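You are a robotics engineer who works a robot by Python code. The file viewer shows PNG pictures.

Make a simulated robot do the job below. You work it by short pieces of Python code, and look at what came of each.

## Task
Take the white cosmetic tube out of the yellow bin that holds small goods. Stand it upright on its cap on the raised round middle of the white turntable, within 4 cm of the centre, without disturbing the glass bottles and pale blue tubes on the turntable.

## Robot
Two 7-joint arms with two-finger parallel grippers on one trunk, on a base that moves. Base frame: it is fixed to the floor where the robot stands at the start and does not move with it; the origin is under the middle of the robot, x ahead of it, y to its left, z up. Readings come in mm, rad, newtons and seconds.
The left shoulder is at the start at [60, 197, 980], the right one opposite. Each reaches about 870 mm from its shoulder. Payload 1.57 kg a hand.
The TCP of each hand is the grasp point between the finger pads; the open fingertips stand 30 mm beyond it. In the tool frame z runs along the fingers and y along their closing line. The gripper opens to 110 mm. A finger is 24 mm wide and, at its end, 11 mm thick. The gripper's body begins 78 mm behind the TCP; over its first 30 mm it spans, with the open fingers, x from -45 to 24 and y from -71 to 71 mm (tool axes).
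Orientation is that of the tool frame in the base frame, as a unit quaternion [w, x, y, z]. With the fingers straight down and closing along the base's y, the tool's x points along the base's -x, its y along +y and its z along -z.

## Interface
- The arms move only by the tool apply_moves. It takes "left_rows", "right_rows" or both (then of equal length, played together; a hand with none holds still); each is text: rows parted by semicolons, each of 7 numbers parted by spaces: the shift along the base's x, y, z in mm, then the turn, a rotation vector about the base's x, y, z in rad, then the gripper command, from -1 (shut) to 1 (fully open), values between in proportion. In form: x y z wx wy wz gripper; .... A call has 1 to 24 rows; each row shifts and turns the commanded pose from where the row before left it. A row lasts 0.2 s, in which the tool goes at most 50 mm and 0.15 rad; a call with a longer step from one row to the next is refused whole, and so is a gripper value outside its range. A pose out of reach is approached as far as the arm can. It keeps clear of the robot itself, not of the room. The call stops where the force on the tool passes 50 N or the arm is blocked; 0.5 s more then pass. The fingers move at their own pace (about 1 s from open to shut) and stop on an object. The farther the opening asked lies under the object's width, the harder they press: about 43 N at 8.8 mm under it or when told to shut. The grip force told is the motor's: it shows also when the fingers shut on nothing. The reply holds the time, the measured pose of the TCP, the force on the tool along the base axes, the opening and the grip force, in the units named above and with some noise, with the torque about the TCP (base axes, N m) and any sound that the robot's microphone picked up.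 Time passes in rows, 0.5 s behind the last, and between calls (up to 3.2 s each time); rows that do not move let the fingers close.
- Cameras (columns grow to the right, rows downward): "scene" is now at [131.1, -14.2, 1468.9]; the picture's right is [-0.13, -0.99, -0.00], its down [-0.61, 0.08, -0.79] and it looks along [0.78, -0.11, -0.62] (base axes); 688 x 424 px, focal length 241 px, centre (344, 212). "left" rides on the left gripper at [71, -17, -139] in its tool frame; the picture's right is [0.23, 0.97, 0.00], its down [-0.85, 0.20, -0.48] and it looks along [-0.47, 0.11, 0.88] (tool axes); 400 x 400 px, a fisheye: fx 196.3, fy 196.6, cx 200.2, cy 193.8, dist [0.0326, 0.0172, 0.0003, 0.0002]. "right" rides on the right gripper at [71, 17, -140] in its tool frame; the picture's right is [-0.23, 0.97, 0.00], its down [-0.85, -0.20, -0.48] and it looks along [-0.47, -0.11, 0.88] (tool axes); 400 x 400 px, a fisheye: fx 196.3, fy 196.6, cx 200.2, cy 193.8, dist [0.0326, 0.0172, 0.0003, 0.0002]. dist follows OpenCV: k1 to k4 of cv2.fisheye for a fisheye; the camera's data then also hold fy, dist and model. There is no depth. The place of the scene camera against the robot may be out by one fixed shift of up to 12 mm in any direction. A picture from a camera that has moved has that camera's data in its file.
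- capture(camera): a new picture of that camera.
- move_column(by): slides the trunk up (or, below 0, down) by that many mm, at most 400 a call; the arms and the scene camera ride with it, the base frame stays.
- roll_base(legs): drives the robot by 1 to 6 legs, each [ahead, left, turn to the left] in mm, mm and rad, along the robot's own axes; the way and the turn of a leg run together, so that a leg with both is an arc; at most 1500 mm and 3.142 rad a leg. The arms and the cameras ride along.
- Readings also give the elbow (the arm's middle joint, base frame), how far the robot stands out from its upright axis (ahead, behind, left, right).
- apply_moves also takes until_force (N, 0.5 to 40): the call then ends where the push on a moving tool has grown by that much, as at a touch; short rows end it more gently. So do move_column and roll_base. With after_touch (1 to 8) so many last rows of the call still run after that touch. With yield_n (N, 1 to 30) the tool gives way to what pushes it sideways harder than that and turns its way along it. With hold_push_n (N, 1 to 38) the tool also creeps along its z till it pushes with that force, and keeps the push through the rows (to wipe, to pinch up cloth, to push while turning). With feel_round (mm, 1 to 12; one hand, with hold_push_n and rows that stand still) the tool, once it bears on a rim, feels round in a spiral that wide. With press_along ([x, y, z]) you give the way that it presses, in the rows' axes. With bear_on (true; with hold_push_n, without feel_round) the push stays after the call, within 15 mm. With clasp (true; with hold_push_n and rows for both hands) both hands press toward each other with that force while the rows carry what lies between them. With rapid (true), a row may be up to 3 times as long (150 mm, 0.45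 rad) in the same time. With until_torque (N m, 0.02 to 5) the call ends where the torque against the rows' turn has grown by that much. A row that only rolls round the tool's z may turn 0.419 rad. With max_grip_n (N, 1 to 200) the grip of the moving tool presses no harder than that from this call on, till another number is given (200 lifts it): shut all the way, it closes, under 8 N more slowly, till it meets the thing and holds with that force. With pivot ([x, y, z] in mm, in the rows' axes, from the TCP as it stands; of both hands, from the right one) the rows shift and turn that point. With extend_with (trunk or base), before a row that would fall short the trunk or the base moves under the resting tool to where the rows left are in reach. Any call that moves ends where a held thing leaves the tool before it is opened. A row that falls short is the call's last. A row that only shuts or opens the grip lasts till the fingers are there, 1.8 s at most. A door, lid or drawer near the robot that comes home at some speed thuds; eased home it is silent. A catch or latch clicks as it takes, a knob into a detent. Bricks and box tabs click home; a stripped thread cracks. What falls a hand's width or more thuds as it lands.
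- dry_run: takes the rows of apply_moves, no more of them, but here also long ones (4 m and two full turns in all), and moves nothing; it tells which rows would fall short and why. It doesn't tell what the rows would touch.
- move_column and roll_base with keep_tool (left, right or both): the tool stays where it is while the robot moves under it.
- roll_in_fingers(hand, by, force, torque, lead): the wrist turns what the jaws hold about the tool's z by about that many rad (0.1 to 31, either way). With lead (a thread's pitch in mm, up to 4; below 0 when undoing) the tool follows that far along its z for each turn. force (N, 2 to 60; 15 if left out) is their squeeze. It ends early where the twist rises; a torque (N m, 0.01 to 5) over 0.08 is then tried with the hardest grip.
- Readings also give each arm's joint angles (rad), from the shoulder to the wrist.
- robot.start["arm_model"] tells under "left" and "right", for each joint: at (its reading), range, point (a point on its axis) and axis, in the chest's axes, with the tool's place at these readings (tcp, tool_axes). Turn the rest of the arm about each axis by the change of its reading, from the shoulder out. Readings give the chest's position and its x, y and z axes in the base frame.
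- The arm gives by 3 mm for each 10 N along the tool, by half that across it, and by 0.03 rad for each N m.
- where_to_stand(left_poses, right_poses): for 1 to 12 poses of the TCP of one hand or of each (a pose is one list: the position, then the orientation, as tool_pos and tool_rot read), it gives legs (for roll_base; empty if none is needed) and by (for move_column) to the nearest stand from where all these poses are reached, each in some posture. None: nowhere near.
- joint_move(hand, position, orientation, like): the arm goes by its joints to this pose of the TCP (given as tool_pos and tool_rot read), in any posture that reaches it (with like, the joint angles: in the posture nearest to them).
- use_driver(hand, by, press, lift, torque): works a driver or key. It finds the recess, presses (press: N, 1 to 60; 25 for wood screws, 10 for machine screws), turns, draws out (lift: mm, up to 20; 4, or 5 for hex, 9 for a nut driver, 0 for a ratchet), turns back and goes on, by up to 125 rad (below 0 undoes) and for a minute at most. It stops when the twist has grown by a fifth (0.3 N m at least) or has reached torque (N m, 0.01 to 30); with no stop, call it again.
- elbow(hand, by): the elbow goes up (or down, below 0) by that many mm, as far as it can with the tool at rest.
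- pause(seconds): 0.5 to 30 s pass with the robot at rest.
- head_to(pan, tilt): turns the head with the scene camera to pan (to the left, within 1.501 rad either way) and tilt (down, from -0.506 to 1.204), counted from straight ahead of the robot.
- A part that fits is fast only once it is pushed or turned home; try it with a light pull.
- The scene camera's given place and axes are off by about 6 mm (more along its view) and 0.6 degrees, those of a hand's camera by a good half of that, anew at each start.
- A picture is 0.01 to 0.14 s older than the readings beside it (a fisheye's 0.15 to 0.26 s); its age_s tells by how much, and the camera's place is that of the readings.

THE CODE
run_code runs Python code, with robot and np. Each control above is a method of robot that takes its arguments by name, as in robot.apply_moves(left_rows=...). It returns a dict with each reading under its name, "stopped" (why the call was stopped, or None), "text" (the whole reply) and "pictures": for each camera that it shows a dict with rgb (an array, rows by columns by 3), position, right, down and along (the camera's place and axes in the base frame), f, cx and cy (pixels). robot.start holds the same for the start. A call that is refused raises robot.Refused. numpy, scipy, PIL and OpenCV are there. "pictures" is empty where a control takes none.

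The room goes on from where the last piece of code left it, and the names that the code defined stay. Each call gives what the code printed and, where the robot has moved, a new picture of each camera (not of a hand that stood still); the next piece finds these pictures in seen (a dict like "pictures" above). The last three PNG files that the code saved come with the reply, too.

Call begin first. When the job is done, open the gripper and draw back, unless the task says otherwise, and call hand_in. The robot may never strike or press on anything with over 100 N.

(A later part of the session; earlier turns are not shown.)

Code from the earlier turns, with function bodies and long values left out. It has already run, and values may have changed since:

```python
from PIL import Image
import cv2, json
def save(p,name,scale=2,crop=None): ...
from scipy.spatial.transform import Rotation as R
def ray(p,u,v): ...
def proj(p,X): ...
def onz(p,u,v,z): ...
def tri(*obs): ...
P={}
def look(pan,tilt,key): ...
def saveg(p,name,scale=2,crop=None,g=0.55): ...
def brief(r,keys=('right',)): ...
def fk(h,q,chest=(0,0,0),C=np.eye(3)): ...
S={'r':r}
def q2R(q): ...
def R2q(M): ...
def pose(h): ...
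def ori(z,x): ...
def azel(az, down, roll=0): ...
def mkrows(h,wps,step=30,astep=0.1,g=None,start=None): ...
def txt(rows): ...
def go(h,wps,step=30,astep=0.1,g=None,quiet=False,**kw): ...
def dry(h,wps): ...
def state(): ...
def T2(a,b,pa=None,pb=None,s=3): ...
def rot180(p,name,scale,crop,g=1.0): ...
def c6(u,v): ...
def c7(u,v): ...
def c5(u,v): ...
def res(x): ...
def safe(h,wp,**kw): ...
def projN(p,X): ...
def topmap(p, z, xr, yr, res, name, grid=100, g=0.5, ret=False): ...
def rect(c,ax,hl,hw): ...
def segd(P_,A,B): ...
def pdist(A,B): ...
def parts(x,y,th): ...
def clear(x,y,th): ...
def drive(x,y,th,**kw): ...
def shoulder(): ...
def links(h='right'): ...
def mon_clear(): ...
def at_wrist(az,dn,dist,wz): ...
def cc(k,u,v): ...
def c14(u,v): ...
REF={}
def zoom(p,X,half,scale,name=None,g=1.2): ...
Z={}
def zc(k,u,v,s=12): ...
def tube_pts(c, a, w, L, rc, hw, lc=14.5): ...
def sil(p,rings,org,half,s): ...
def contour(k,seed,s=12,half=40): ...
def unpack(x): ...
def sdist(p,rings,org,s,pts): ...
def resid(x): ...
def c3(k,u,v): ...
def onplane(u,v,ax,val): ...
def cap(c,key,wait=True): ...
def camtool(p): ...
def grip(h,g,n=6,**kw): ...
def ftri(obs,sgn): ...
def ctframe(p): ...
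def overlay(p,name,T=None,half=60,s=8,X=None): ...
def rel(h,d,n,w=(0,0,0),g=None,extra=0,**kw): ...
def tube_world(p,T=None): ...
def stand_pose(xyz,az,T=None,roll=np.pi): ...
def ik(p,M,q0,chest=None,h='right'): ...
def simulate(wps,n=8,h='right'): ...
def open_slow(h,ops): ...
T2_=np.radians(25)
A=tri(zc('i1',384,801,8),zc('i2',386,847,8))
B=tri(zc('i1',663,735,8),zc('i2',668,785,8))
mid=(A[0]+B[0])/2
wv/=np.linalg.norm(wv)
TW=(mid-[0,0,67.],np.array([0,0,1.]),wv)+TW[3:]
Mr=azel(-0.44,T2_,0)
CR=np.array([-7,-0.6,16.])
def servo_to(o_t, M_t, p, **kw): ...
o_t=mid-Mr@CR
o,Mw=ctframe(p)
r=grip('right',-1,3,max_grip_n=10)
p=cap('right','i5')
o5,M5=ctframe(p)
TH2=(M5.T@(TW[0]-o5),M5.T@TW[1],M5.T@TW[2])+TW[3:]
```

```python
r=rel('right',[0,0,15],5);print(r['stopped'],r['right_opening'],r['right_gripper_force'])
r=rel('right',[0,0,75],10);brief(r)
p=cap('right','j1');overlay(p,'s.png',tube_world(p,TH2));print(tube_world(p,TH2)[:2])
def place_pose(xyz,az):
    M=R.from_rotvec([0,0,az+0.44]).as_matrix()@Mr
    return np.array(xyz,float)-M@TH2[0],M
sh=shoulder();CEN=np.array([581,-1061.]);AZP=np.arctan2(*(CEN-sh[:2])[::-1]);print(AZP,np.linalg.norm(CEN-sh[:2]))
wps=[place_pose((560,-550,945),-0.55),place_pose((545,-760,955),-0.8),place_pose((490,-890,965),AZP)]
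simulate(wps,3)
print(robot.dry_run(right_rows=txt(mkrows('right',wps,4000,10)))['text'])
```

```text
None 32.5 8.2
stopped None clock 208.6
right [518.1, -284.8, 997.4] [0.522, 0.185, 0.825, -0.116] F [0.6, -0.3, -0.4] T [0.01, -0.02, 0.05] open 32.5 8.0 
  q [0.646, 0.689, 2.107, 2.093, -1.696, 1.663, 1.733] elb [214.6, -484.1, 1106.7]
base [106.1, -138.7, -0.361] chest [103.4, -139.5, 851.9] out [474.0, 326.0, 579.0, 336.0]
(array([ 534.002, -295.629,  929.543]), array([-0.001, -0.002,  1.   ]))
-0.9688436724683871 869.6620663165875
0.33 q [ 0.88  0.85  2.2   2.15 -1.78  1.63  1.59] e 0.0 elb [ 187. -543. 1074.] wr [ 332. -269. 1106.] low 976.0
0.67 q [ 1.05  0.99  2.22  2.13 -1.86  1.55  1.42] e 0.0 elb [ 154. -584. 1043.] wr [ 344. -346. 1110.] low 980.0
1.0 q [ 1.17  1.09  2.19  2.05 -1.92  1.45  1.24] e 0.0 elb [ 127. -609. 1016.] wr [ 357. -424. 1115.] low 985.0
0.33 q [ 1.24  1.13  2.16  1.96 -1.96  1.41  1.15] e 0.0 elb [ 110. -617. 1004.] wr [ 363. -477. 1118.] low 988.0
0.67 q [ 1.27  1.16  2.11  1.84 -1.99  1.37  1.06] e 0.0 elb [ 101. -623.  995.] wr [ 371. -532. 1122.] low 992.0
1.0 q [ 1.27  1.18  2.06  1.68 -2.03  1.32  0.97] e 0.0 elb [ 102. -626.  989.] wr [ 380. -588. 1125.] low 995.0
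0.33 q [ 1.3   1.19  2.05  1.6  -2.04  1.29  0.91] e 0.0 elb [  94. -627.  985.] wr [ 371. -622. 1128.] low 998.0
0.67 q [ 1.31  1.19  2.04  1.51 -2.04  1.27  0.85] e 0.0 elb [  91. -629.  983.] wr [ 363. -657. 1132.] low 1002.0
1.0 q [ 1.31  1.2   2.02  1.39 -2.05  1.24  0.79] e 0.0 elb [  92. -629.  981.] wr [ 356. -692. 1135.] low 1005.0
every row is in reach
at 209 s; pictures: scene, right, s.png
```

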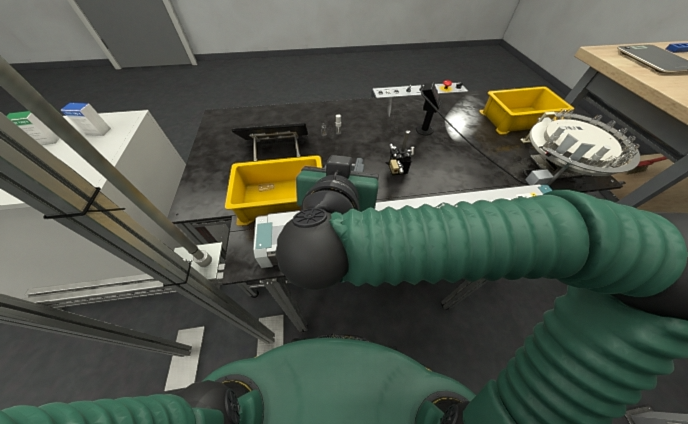

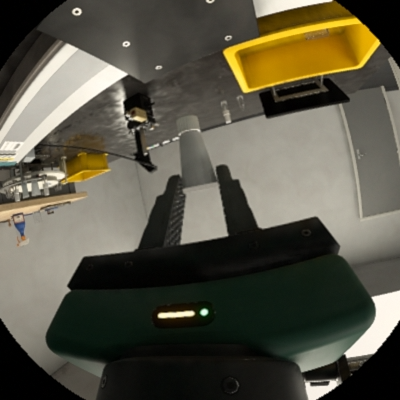

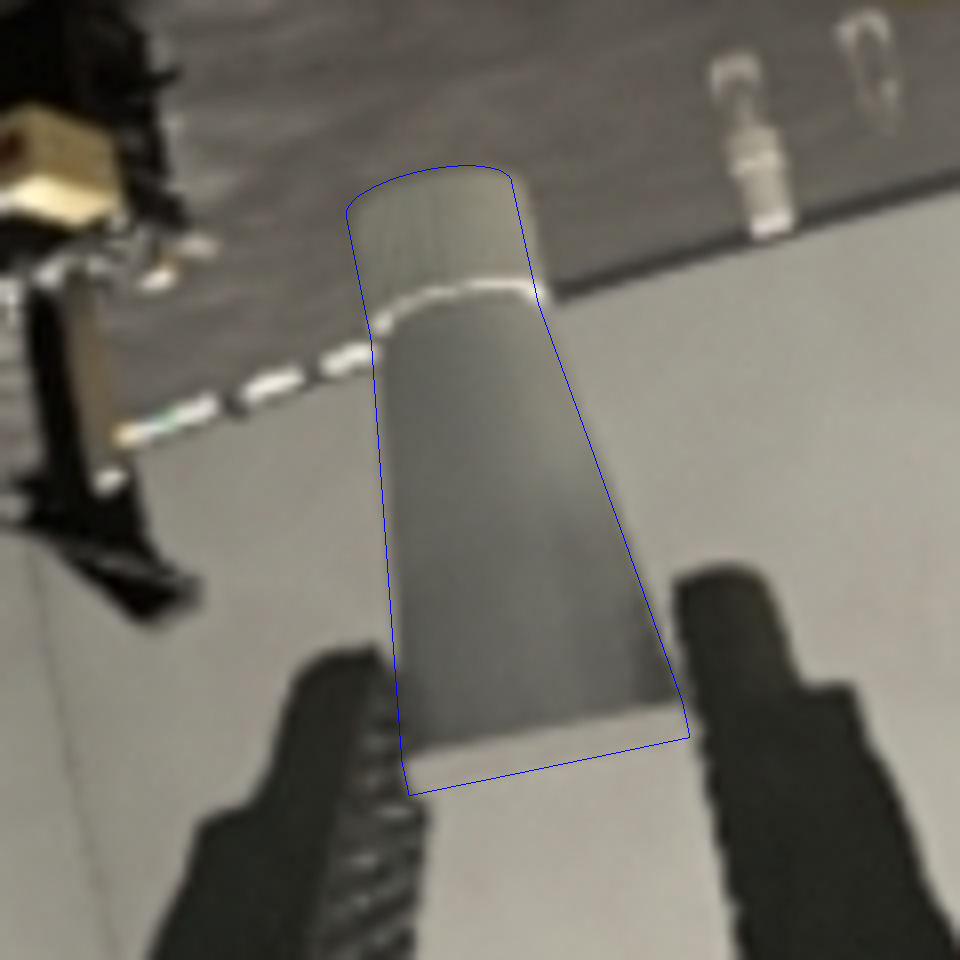

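```python
robot.head_to(pan=-0.5,tilt=0.6)
r=safe('right',wps,step=16,astep=0.05);print(mon_clear())
p=cap('right','j2');overlay(p,'s.png',tube_world(p,TH2),half=100,s=5);print(tube_world(p,TH2)[:2])
```

```text
stopped None clock 219.6
right [482.7, -873.7, 1031.1] [0.475, 0.393, 0.746, -0.251] F [-0.7, -0.9, 0.8] T [0.04, 0.01, 0.01] open 32.5 8.1 
  q [1.304, 1.197, 2.023, 1.4, -2.059, 1.243, 0.798] elb [92.3, -632.1, 981.6]
base [106.1, -138.7, -0.361] chest [102.9, -140.8, 852.3] out [658.0, 326.0, 577.0, 591.0]
268
(array([ 490.571, -891.057,  964.06 ]), array([-0.001,  0.007,  1.   ]))
at 220 s; pictures: scene, right, s.png
```

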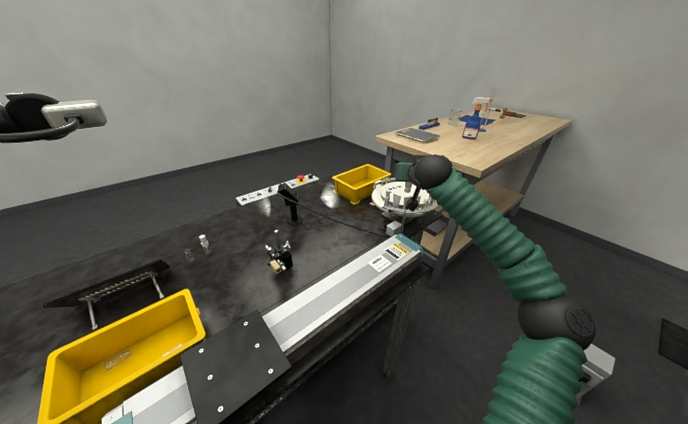

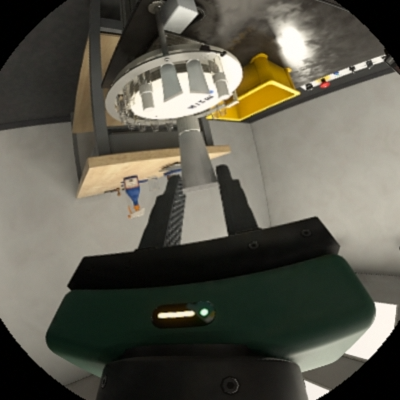

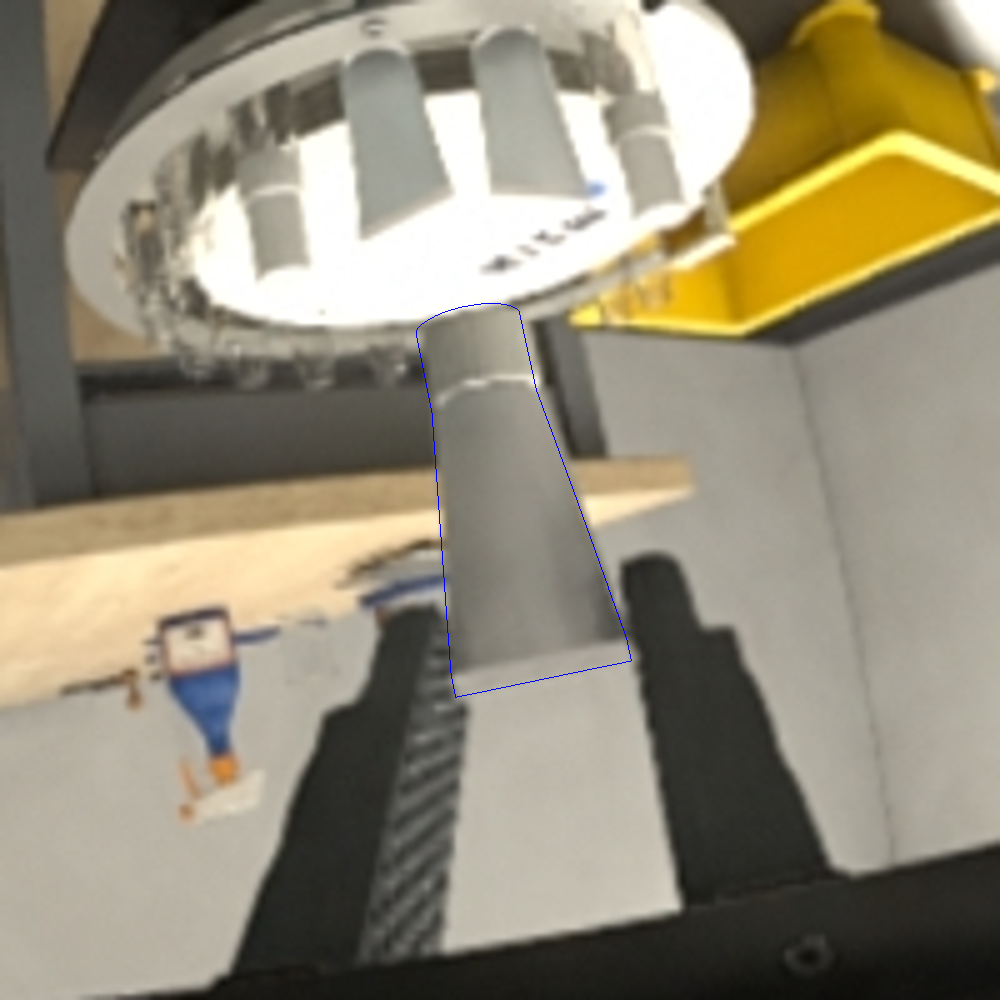

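```python
r=robot.move_column(by=178);S['r']=r;brief(r,('left','right'));print(mon_clear())
FW=np.array([np.cos(AZP),np.sin(AZP)])
def at_off(off,z):return place_pose((*(CEN-FW*off),z),AZP)
for off in (20,14,10,5,0):
    wps=[at_off(110,965),at_off(off+10,930),at_off(off,895),at_off(off,848)]
    print(off,robot.dry_run(right_rows=txt(mkrows('right',wps,4000,10)))['text'][:200])
simulate([at_off(110,965),at_off(24,930),at_off(14,895),at_off(14,850)],2)
```

```text
stopped None clock 222.8
left [357.1, 330.4, 1133.5] [-0.002, -0.536, 0.844, 0.001] F [-0.2, 0.5, 0.2] T [-0.02, 0.01, 0.0] open 110.1 0.0 
  q [0.545, -0.056, -0.948, 1.599, -0.047, 1.578, 0.003] elb [226.9, 54.0, 1339.8]
right [481.9, -873.0, 1207.0] [0.475, 0.393, 0.746, -0.252] F [0.5, 0.0, -0.2] T [0.04, 0.02, 0.0] open 32.5 7.7 
  q [1.295, 1.204, 2.037, 1.393, -2.07, 1.255, 0.787] elb [93.2, -627.5, 1156.7]
base [106.1, -138.7, -0.361] chest [102.7, -139.8, 1028.7] out [658.0, 326.0, 577.0, 591.0]
133
20 every row is in reach
14 every row is in reach
10 every row is in reach
5 every row is in reach
0 right hand would fall short: row 3, 4 (row 3: the arm is stretched; short by 23.0 mm and 0.0 rad; no clear posture reaches the last pose from here; it does with the base 100.0 mm ahead and 0.0 to the 
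0.5 q [ 1.29  1.36  1.92  1.42 -2.21  1.12  0.84] e 0.0 elb [  95. -648. 1105.] wr [ 371. -732. 1222.] low 1092.0
1.0 q [ 1.26  1.51  1.81  1.33 -2.35  0.96  0.85] e 0.0 elb [ 107. -655. 1058.] wr [ 385. -773. 1135.] low 1005.0
0.5 q [ 1.12  1.52  1.8   1.06 -2.32  0.84  0.74] e 0.0 elb [ 148. -651. 1052.] wr [ 409. -808. 1117.] low 987.0
1.0 q [ 0.91  1.53  1.82  0.64 -2.22  0.69  0.51] e 0.0 elb [ 211. -631. 1050.] wr [ 433. -843. 1100.] low 970.0
0.5 q [ 0.89  1.55  1.82  0.59 -2.22  0.65  0.49] e 0.0 elb [ 218. -628. 1043.] wr [ 436. -848. 1082.] low 952.0
1.0 q [ 0.85  1.58  1.82  0.51 -2.2   0.61  0.45] e 0.0 elb [ 229. -623. 1037.] wr [ 439. -852. 1065.] low 935.0
0.5 q [ 0.86  1.61  1.8   0.53 -2.24  0.58  0.5 ] e 0.0 elb [ 226. -625. 1025.] wr [ 439. -852. 1042.] low 912.0
1.0 q [ 0.86  1.65  1.79  0.53 -2.27  0.54  0.53] e 0.0 elb [ 226. -625. 1014.] wr [ 439. -852. 1020.] low 890.0
at 223 s; pictures: scene, right, left
```

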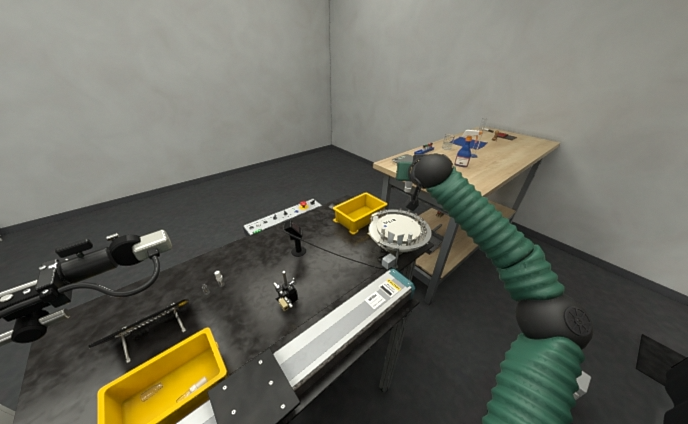

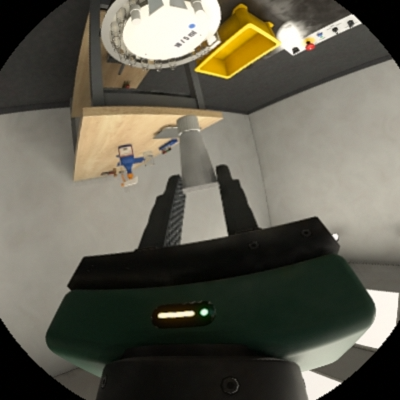

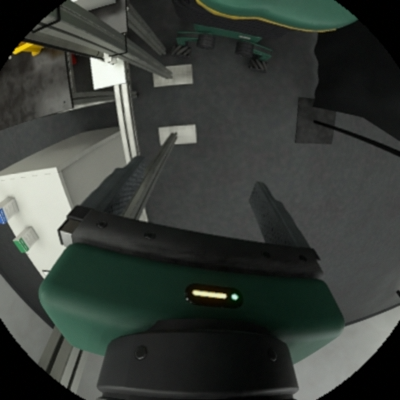

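```python
r=safe('right',[at_off(170,1040),at_off(110,970),at_off(20,935)],step=12,astep=0.05,until_force=5);print(mon_clear())
p=cap('right','m1');print(tube_world(p,TH2)[:2])
def scene_overlay(p,name,T,scale=4,crop=(50,0,350,250)):
    a=(255*(np.asarray(p['rgb'])/255.)**1.3).astype(np.uint8)
    im=np.array(Image.fromarray(a).crop(crop).resize(((crop[2]-crop[0])*scale,(crop[3]-crop[1])*scale),Image.BICUBIC))
    def px(X):
        u,v=projN(p,np.atleast_2d(np.array(X,float)));return np.c_[(u-crop[0]+.5)*scale,(v-crop[1]+.5)*scale].astype(np.int32)
    ph=np.linspace(0,2*np.pi,60)
    for rad,col in((40,(0,200,0)),(100,(255,0,0))):
        cv2.polylines(im,[px(np.c_[CEN[0]+rad*np.cos(ph),CEN[1]+rad*np.sin(ph),0*ph+853.5])],False,col,1)
    for X in [(511.4,-978.8,900),(528,-950.3,900.6),(539.2,-951.4,898.7),(570.5,-949.3,900.5),(490,-989,907.4),(592.5,-946.5,904.9),(628,-1024,853.5),(*CEN,853.5)]:
        cv2.circle(im,tuple(int(t) for t in px(X)[0]),4,(255,0,255),1)
    if T is not None:
        for ring in tube_pts(*T)[::4]: cv2.polylines(im,[px(ring)],True,(0,0,255),1)
    Image.fromarray(im).save(name)
scene_overlay(p,'s.png',tube_world(p,TH2))
```

```text
stopped None clock 235.7
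right [560.4, -1029.4, 1004.4] [0.475, 0.393, 0.746, -0.252] F [-0.2, -0.3, -0.1] T [-0.02, 0.02, 0.05] open 32.5 8.3 
  q [0.895, 1.504, 1.784, 0.599, -2.161, 0.677, 0.492] elb [215.2, -627.4, 1055.6]
base [106.2, -138.7, -0.361] chest [102.6, -140.8, 1030.9] out [787.0, 326.0, 577.0, 708.0]
168
(array([  569.424, -1046.974,   936.438]), array([-0.002,  0.006,  1.   ]))
at 236 s; pictures: scene, right, s.png
```

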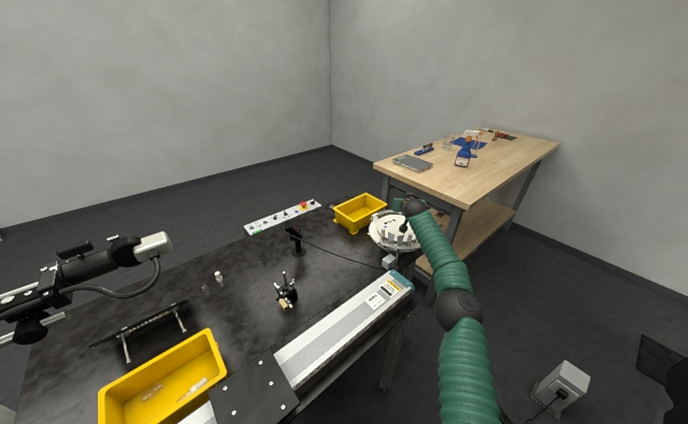

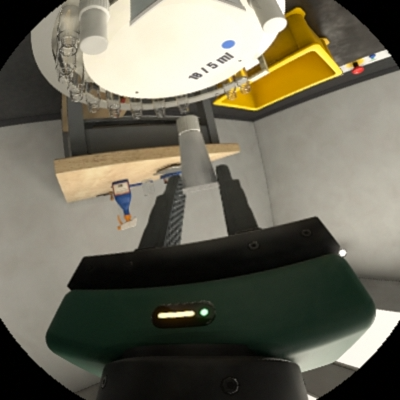

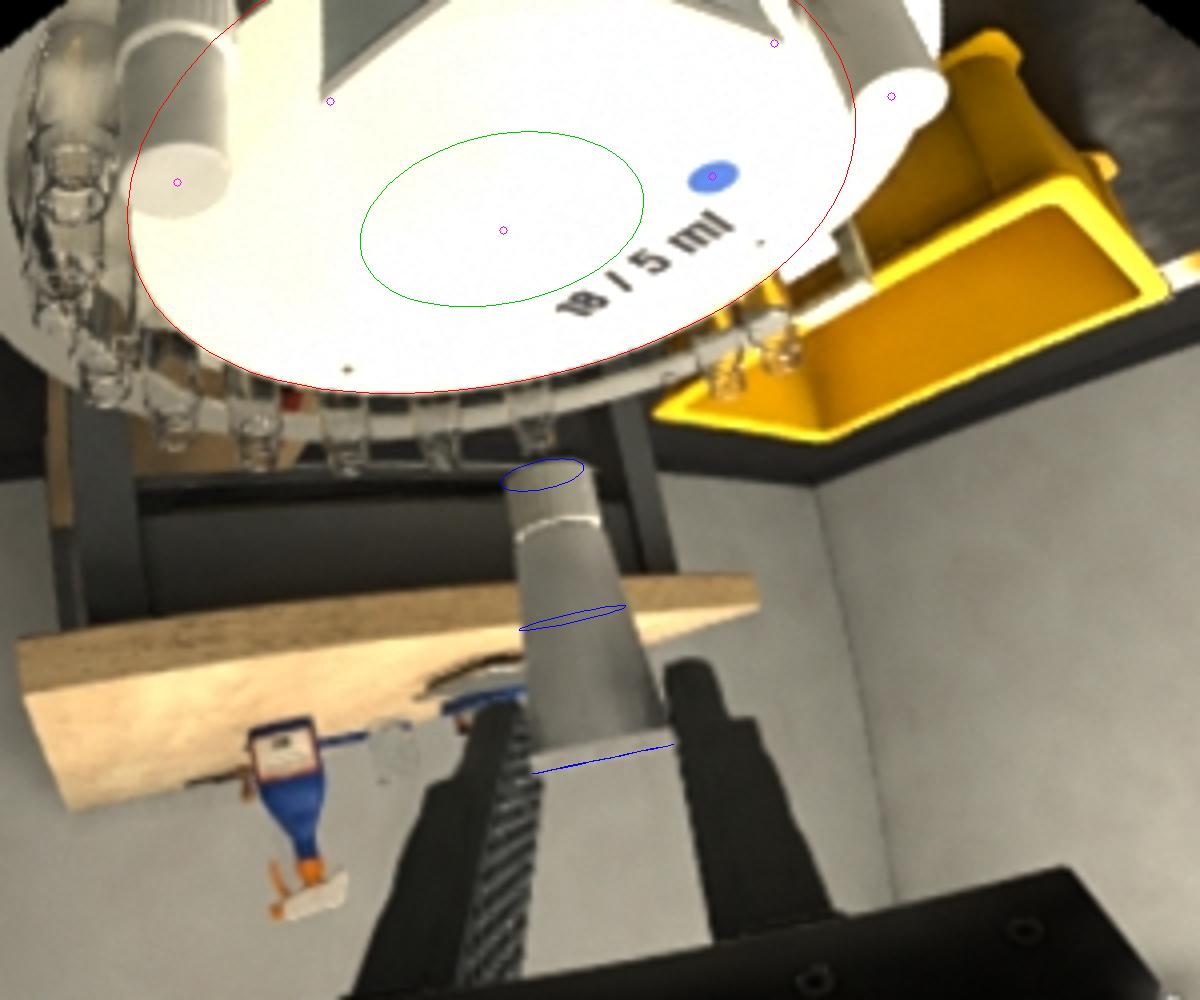

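```python
r=rel('right',[*(FW*6),-30],8,until_force=3);brief(r)
if not r['stopped']: r=rel('right',[0,0,-28],8,until_force=3);brief(r)
p=cap('right','m2');T=tube_world(p,TH2);print(T[:2],np.linalg.norm(T[0][:2]-CEN))
scene_overlay(p,'s.png',T)
o,Mw=ctframe(p)
for n,X in dict(sprayL=(490,-989,907.4),A=(520,-964,900),B=(555,-950,900),sprayR=(592.5,-946.5,905)).items():print(n,'in tool frame',(Mw.T@(np.array(X)-o)).round(),' after descent',(Mw.T@(np.array(X)-o+[0,0,T[0][2]-853.5])).round())
```

```text
stopped None clock 238.4
right [564.9, -1033.7, 972.5] [0.475, 0.393, 0.746, -0.252] F [-0.2, 0.5, 0.9] T [0.02, 0.01, 0.01] open 32.5 7.8 
  q [0.869, 1.545, 1.752, 0.548, -2.162, 0.613, 0.492] elb [222.9, -627.4, 1047.2]
base [106.2, -138.7, -0.361] chest [102.6, -140.9, 1030.9] out [792.0, 326.0, 577.0, 712.0]
stopped None clock 240.6
right [563.0, -1032.7, 945.4] [0.475, 0.393, 0.746, -0.252] F [1.2, -0.2, 0.0] T [-0.04, -0.03, 0.02] open 32.5 7.7 
  q [0.888, 1.583, 1.712, 0.579, -2.199, 0.576, 0.557] elb [222.2, -626.9, 1033.1]
base [106.1, -138.7, -0.361] chest [102.7, -140.9, 1030.9] out [791.0, 326.0, 577.0, 712.0]
(array([  571.229, -1050.141,   877.458]), array([-0.001,  0.007,  1.   ])) 14.60777157992073
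sprayL in tool frame [ 66. -34. -55.]  after descent [ 45. -34. -65.]
A in tool frame [ 75.   5. -55.]  after descent [ 53.   5. -65.]
B in tool frame [ 71.  42. -47.]  after descent [ 49.  42. -58.]
sprayR in tool frame [ 59.  74. -33.]  after descent [ 37.  74. -43.]
at 241 s; pictures: scene, right, s.png
```

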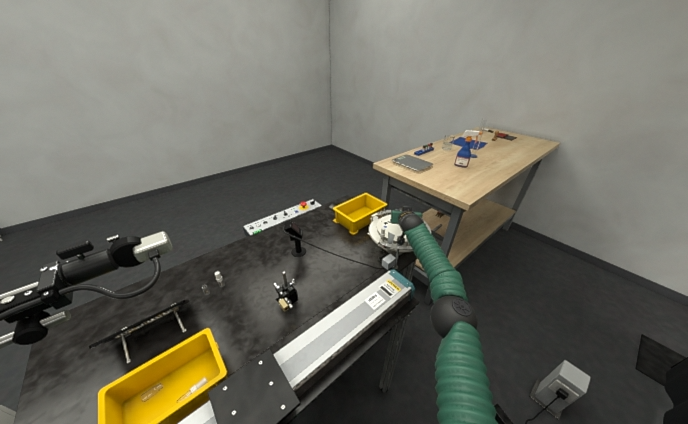

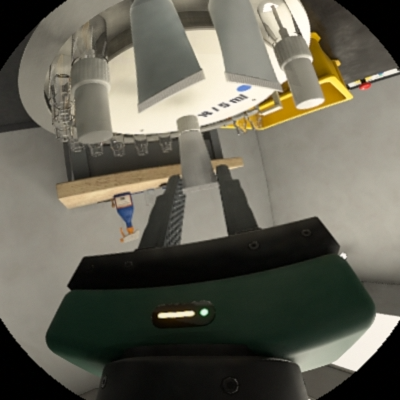

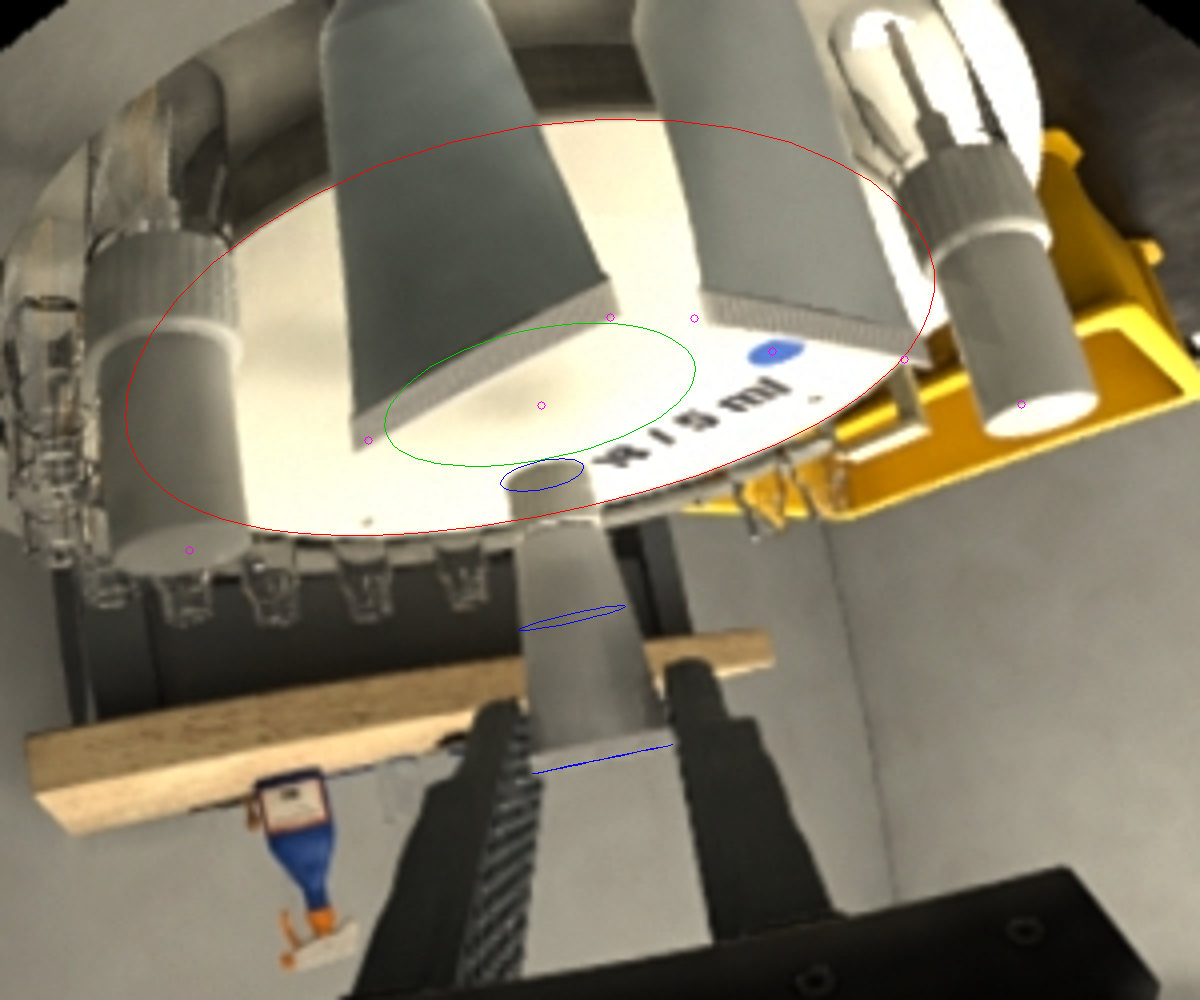

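```python
r=rel('right',[0,0,-15],6,until_force=3);brief(r)
if not r['stopped']: r=rel('right',[0,0,-14],24,until_force=1.8);brief(r)
p=cap('right','m3');T=tube_world(p,TH2);print(S['r']['right_force'],S['r']['right_opening'],T[:2],np.linalg.norm(T[0][:2]-CEN))
scene_overlay(p,'s.png',T)
```

```text
stopped None clock 242.9
right [563.6, -1034.2, 930.8] [0.475, 0.393, 0.745, -0.252] F [-0.7, 0.2, 0.3] T [-0.01, 0.01, 0.03] open 32.5 8.3 
  q [0.887, 1.604, 1.7, 0.579, -2.22, 0.557, 0.579] elb [220.2, -629.5, 1024.5]
base [106.2, -138.7, -0.361] chest [102.5, -140.7, 1031.0] out [791.0, 326.0, 577.0, 711.0]
stopped stopped in row 15 (right hand): the force on the tool changed by as much as was asked; the commanded pose now lies on the row's line, as far along as the tool got clock 246.5
right [564.5, -1033.5, 923.4] [0.475, 0.393, 0.745, -0.252] F [0.8, 0.9, 1.6] T [-0.01, -0.02, 0.01] open 32.5 8.1 
  q [0.883, 1.613, 1.691, 0.571, -2.222, 0.541, 0.586] elb [218.8, -628.0, 1022.1]
base [106.1, -138.7, -0.361] chest [102.6, -140.6, 1030.8] out [792.0, 326.0, 577.0, 712.0]
[0.5, -0.4, 0.3] 32.5 (array([  573.328, -1051.258,   855.531]), array([-0.002,  0.004,  1.   ])) 12.400008962803865
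at 247 s; pictures: scene, right, s.png
```

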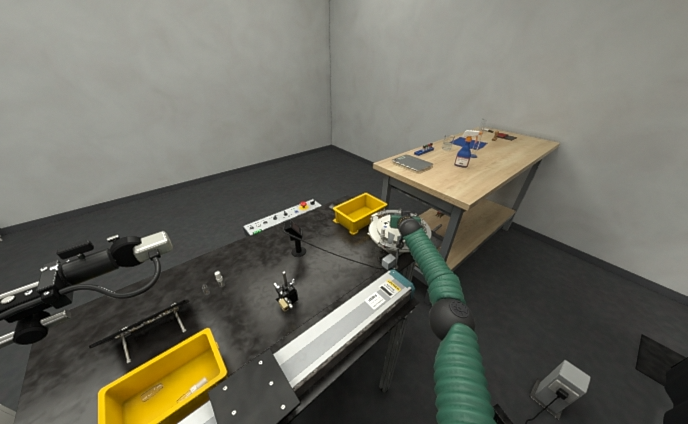

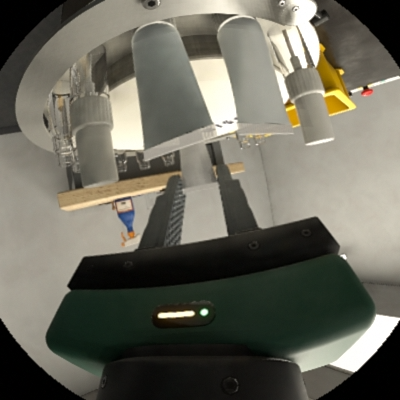

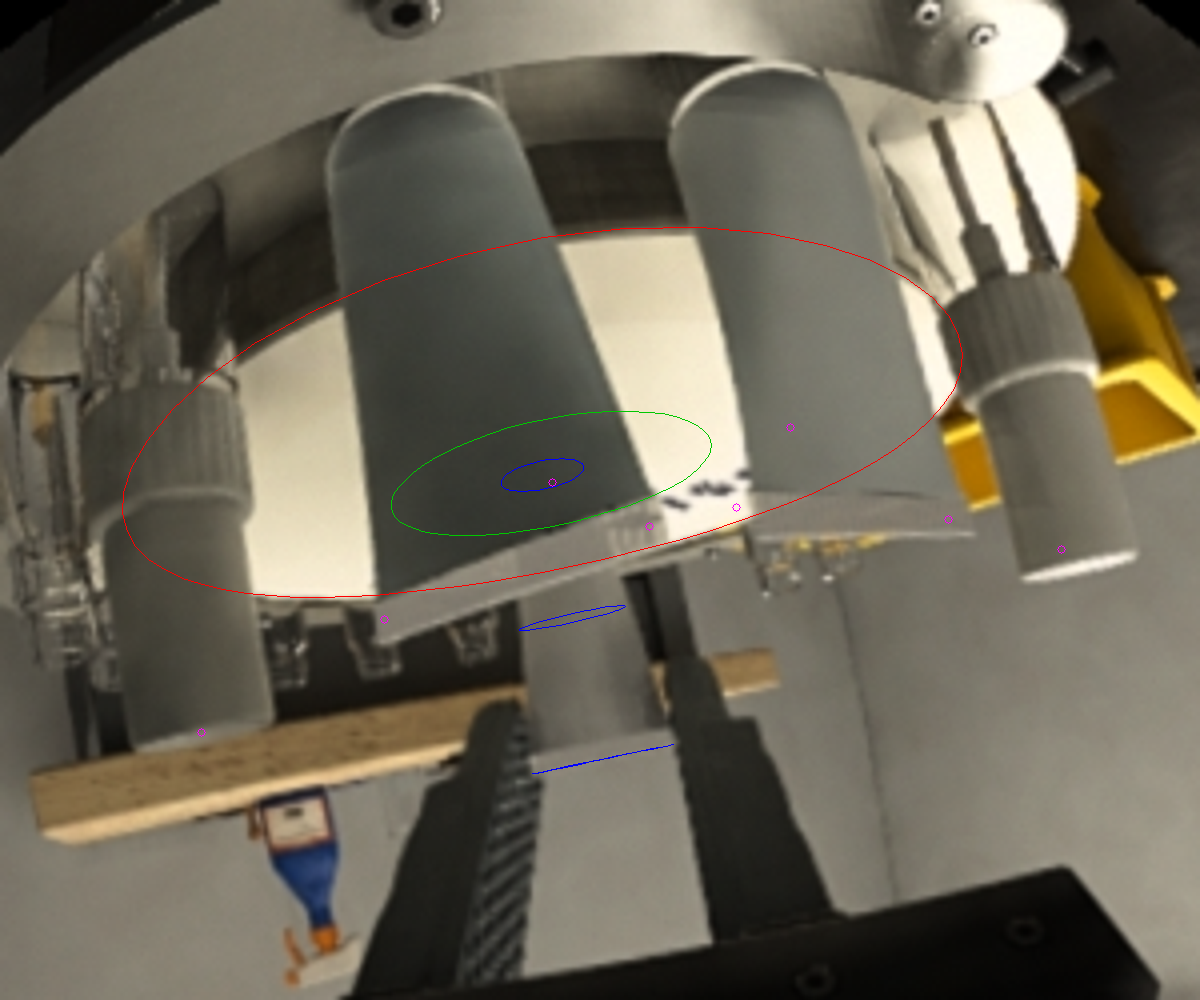

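```python
r=robot.pause(seconds=1.5);S['r']=r;print('rest',r['right_force'],r['right_tool_pos'])
for i in range(6):
    r=rel('right',[0,0,-0.5],1,extra=3);r=robot.pause(seconds=1.0);S['r']=r
    print(i,r['right_force'],r['right_tool_pos'],r['right_opening'])
    if r['right_force'][2]>1.0:break
p=cap('right','m4');T=tube_world(p,TH2);print(T[:2],np.linalg.norm(T[0][:2]-CEN))
scene_overlay(p,'s.png',T)
```

```text
rest [0.1, 0.3, 0.8] [564.5, -1033.6, 923.4]
0 [0.0, -0.1, 2.7] [563.4, -1032.4, 923.3] 32.5
(array([  571.821, -1050.326,   855.666]), array([-0.003,  0.007,  1.   ])) 14.077858492283953
at 251 s; pictures: scene, s.png
```

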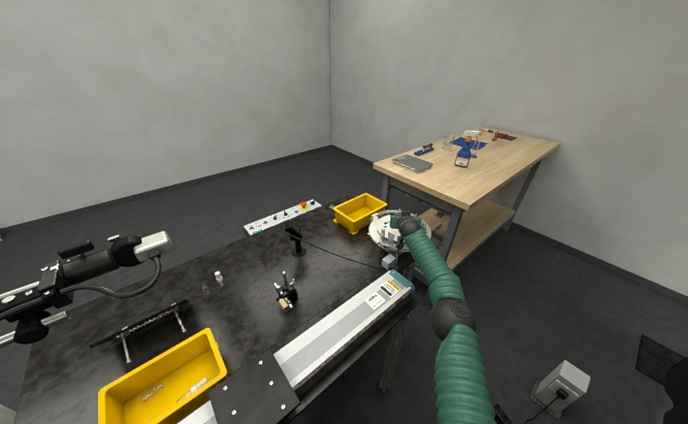

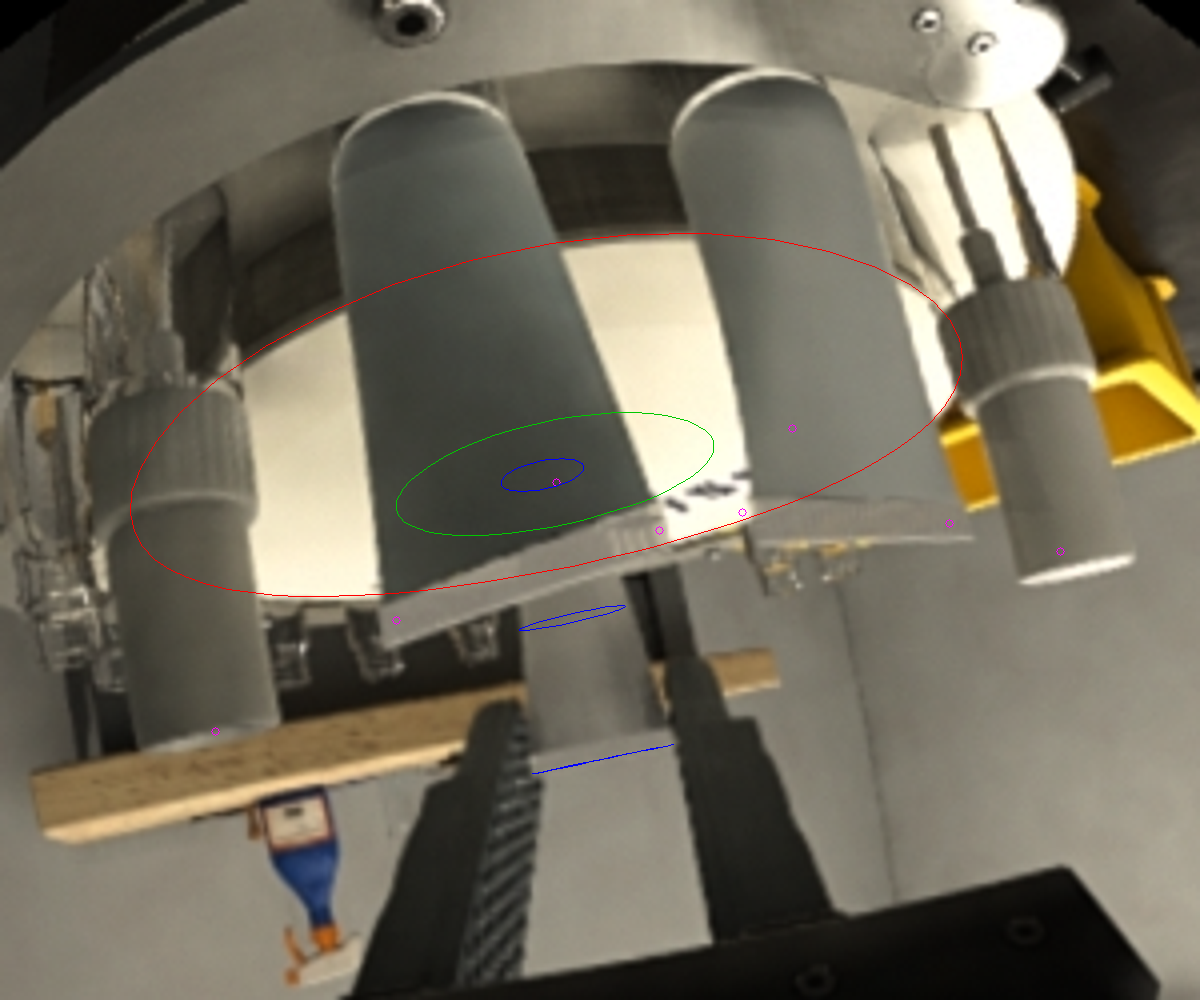

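```python
r=open_slow('right',[31,31,36,36,36,40,40,45,50,55,55]);brief(r)
p=cap('right','m5');scene_overlay(p,'s.png',tube_world(p,TH2))
```

```text
stopped None clock 253.6
right [565.0, -1033.6, 922.4] [0.477, 0.393, 0.745, -0.252] F [-0.2, -0.1, 0.4] T [0.01, 0.01, 0.01] open 54.6 0.0 
  q [0.887, 1.613, 1.686, 0.576, -2.225, 0.539, 0.595] elb [220.1, -627.0, 1021.9]
base [106.1, -138.7, -0.361] chest [104.1, -140.5, 1030.1] out [798.0, 326.0, 577.0, 721.0]
at 254 s; pictures: scene, right, s.png
```

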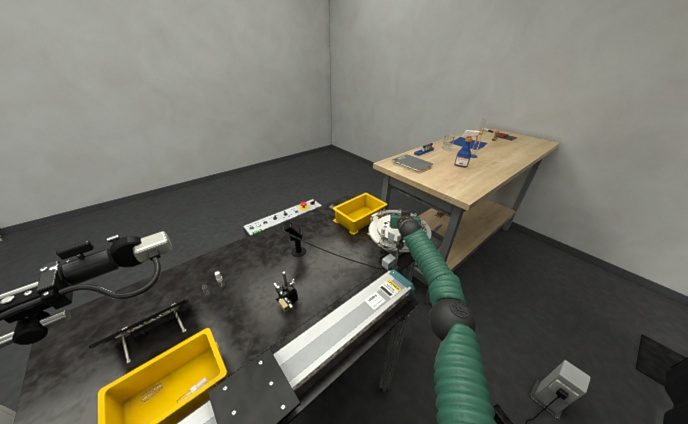

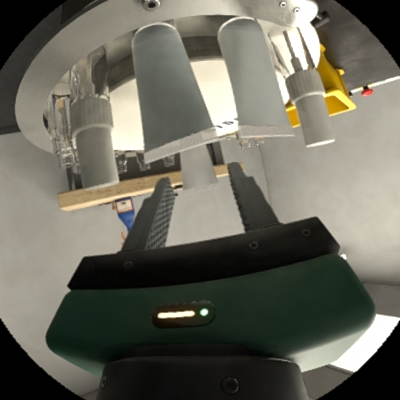

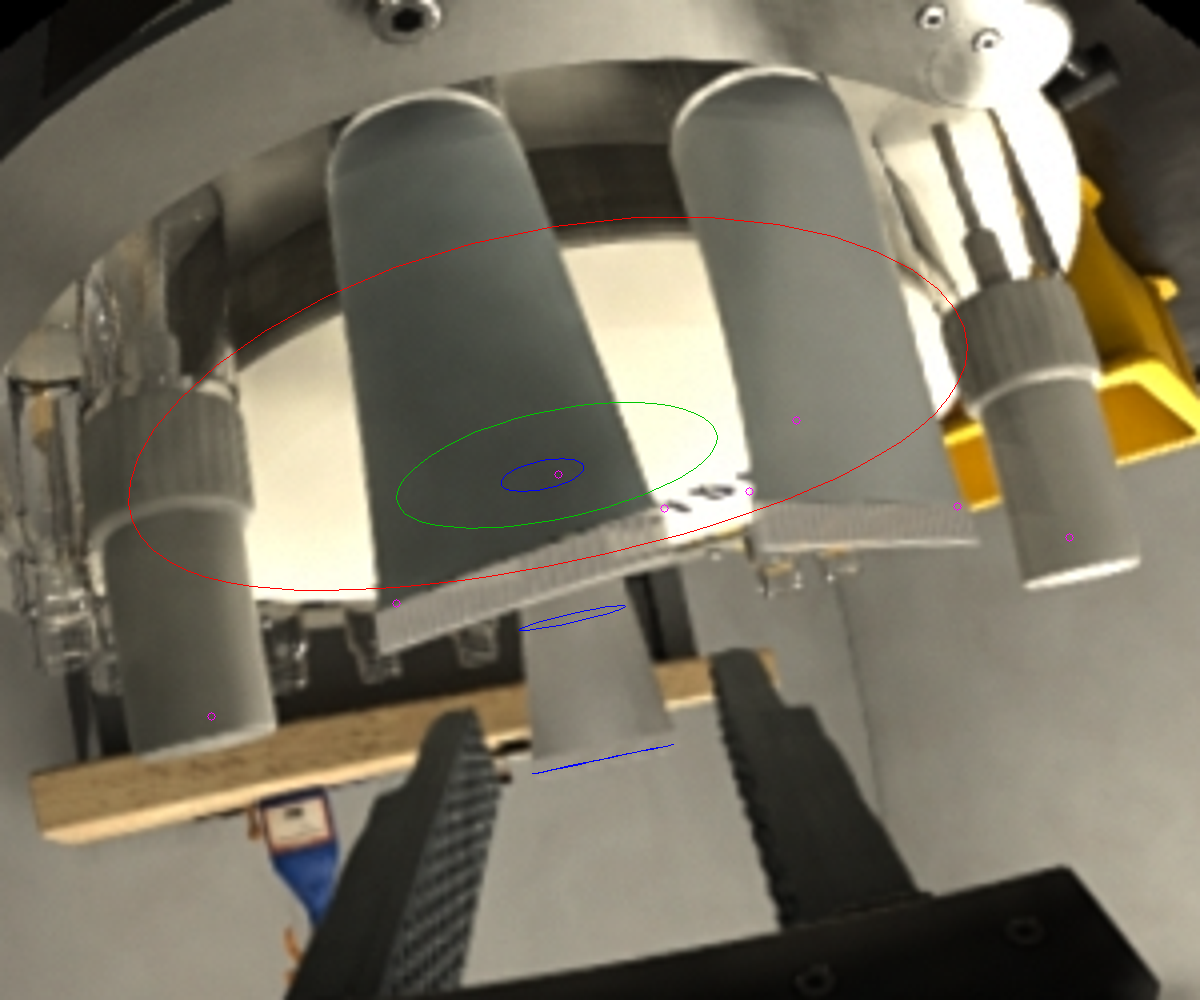

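```python
r=rel('right',[0,0,40],8);print(r['stopped'],r['right_tool_pos'])
r=rel('right',[*(-FW*20),50],6);print(r['stopped'],r['right_tool_pos'])
p=cap('right','n0');scene_overlay(p,'s.png',None)
r=rel('right',[*(-FW*70),20],6);print(r['stopped'],r['right_tool_pos'])
r=grip('right',1,5)
for k in('a2','a1','a3'):
    r=safe('right',[REF[k]],quiet=True,step=20,astep=0.07);print(k,r and r['stopped'],mon_clear())
    if r:cap('right',k+'n')
def crop(k):return np.array(Image.fromarray(P[k]['rgb']).crop((50,20,400,230)).resize((700,420),Image.LANCZOS))
Image.fromarray(np.vstack([np.hstack([crop(k),crop(k+'n')]) for k in('a1','a2','a3')])).save('s2.png')
scene_overlay(P['a2n'],'s3.png',None)
```

```text
None [563.0, -1032.6, 962.6]
None [552.5, -1017.3, 1012.8]
None [513.6, -958.2, 1031.9]
a2 None 168
a1 None 166
a3 None 169
at 270 s; pictures: scene, right, s.png, s2.png, s3.png
```

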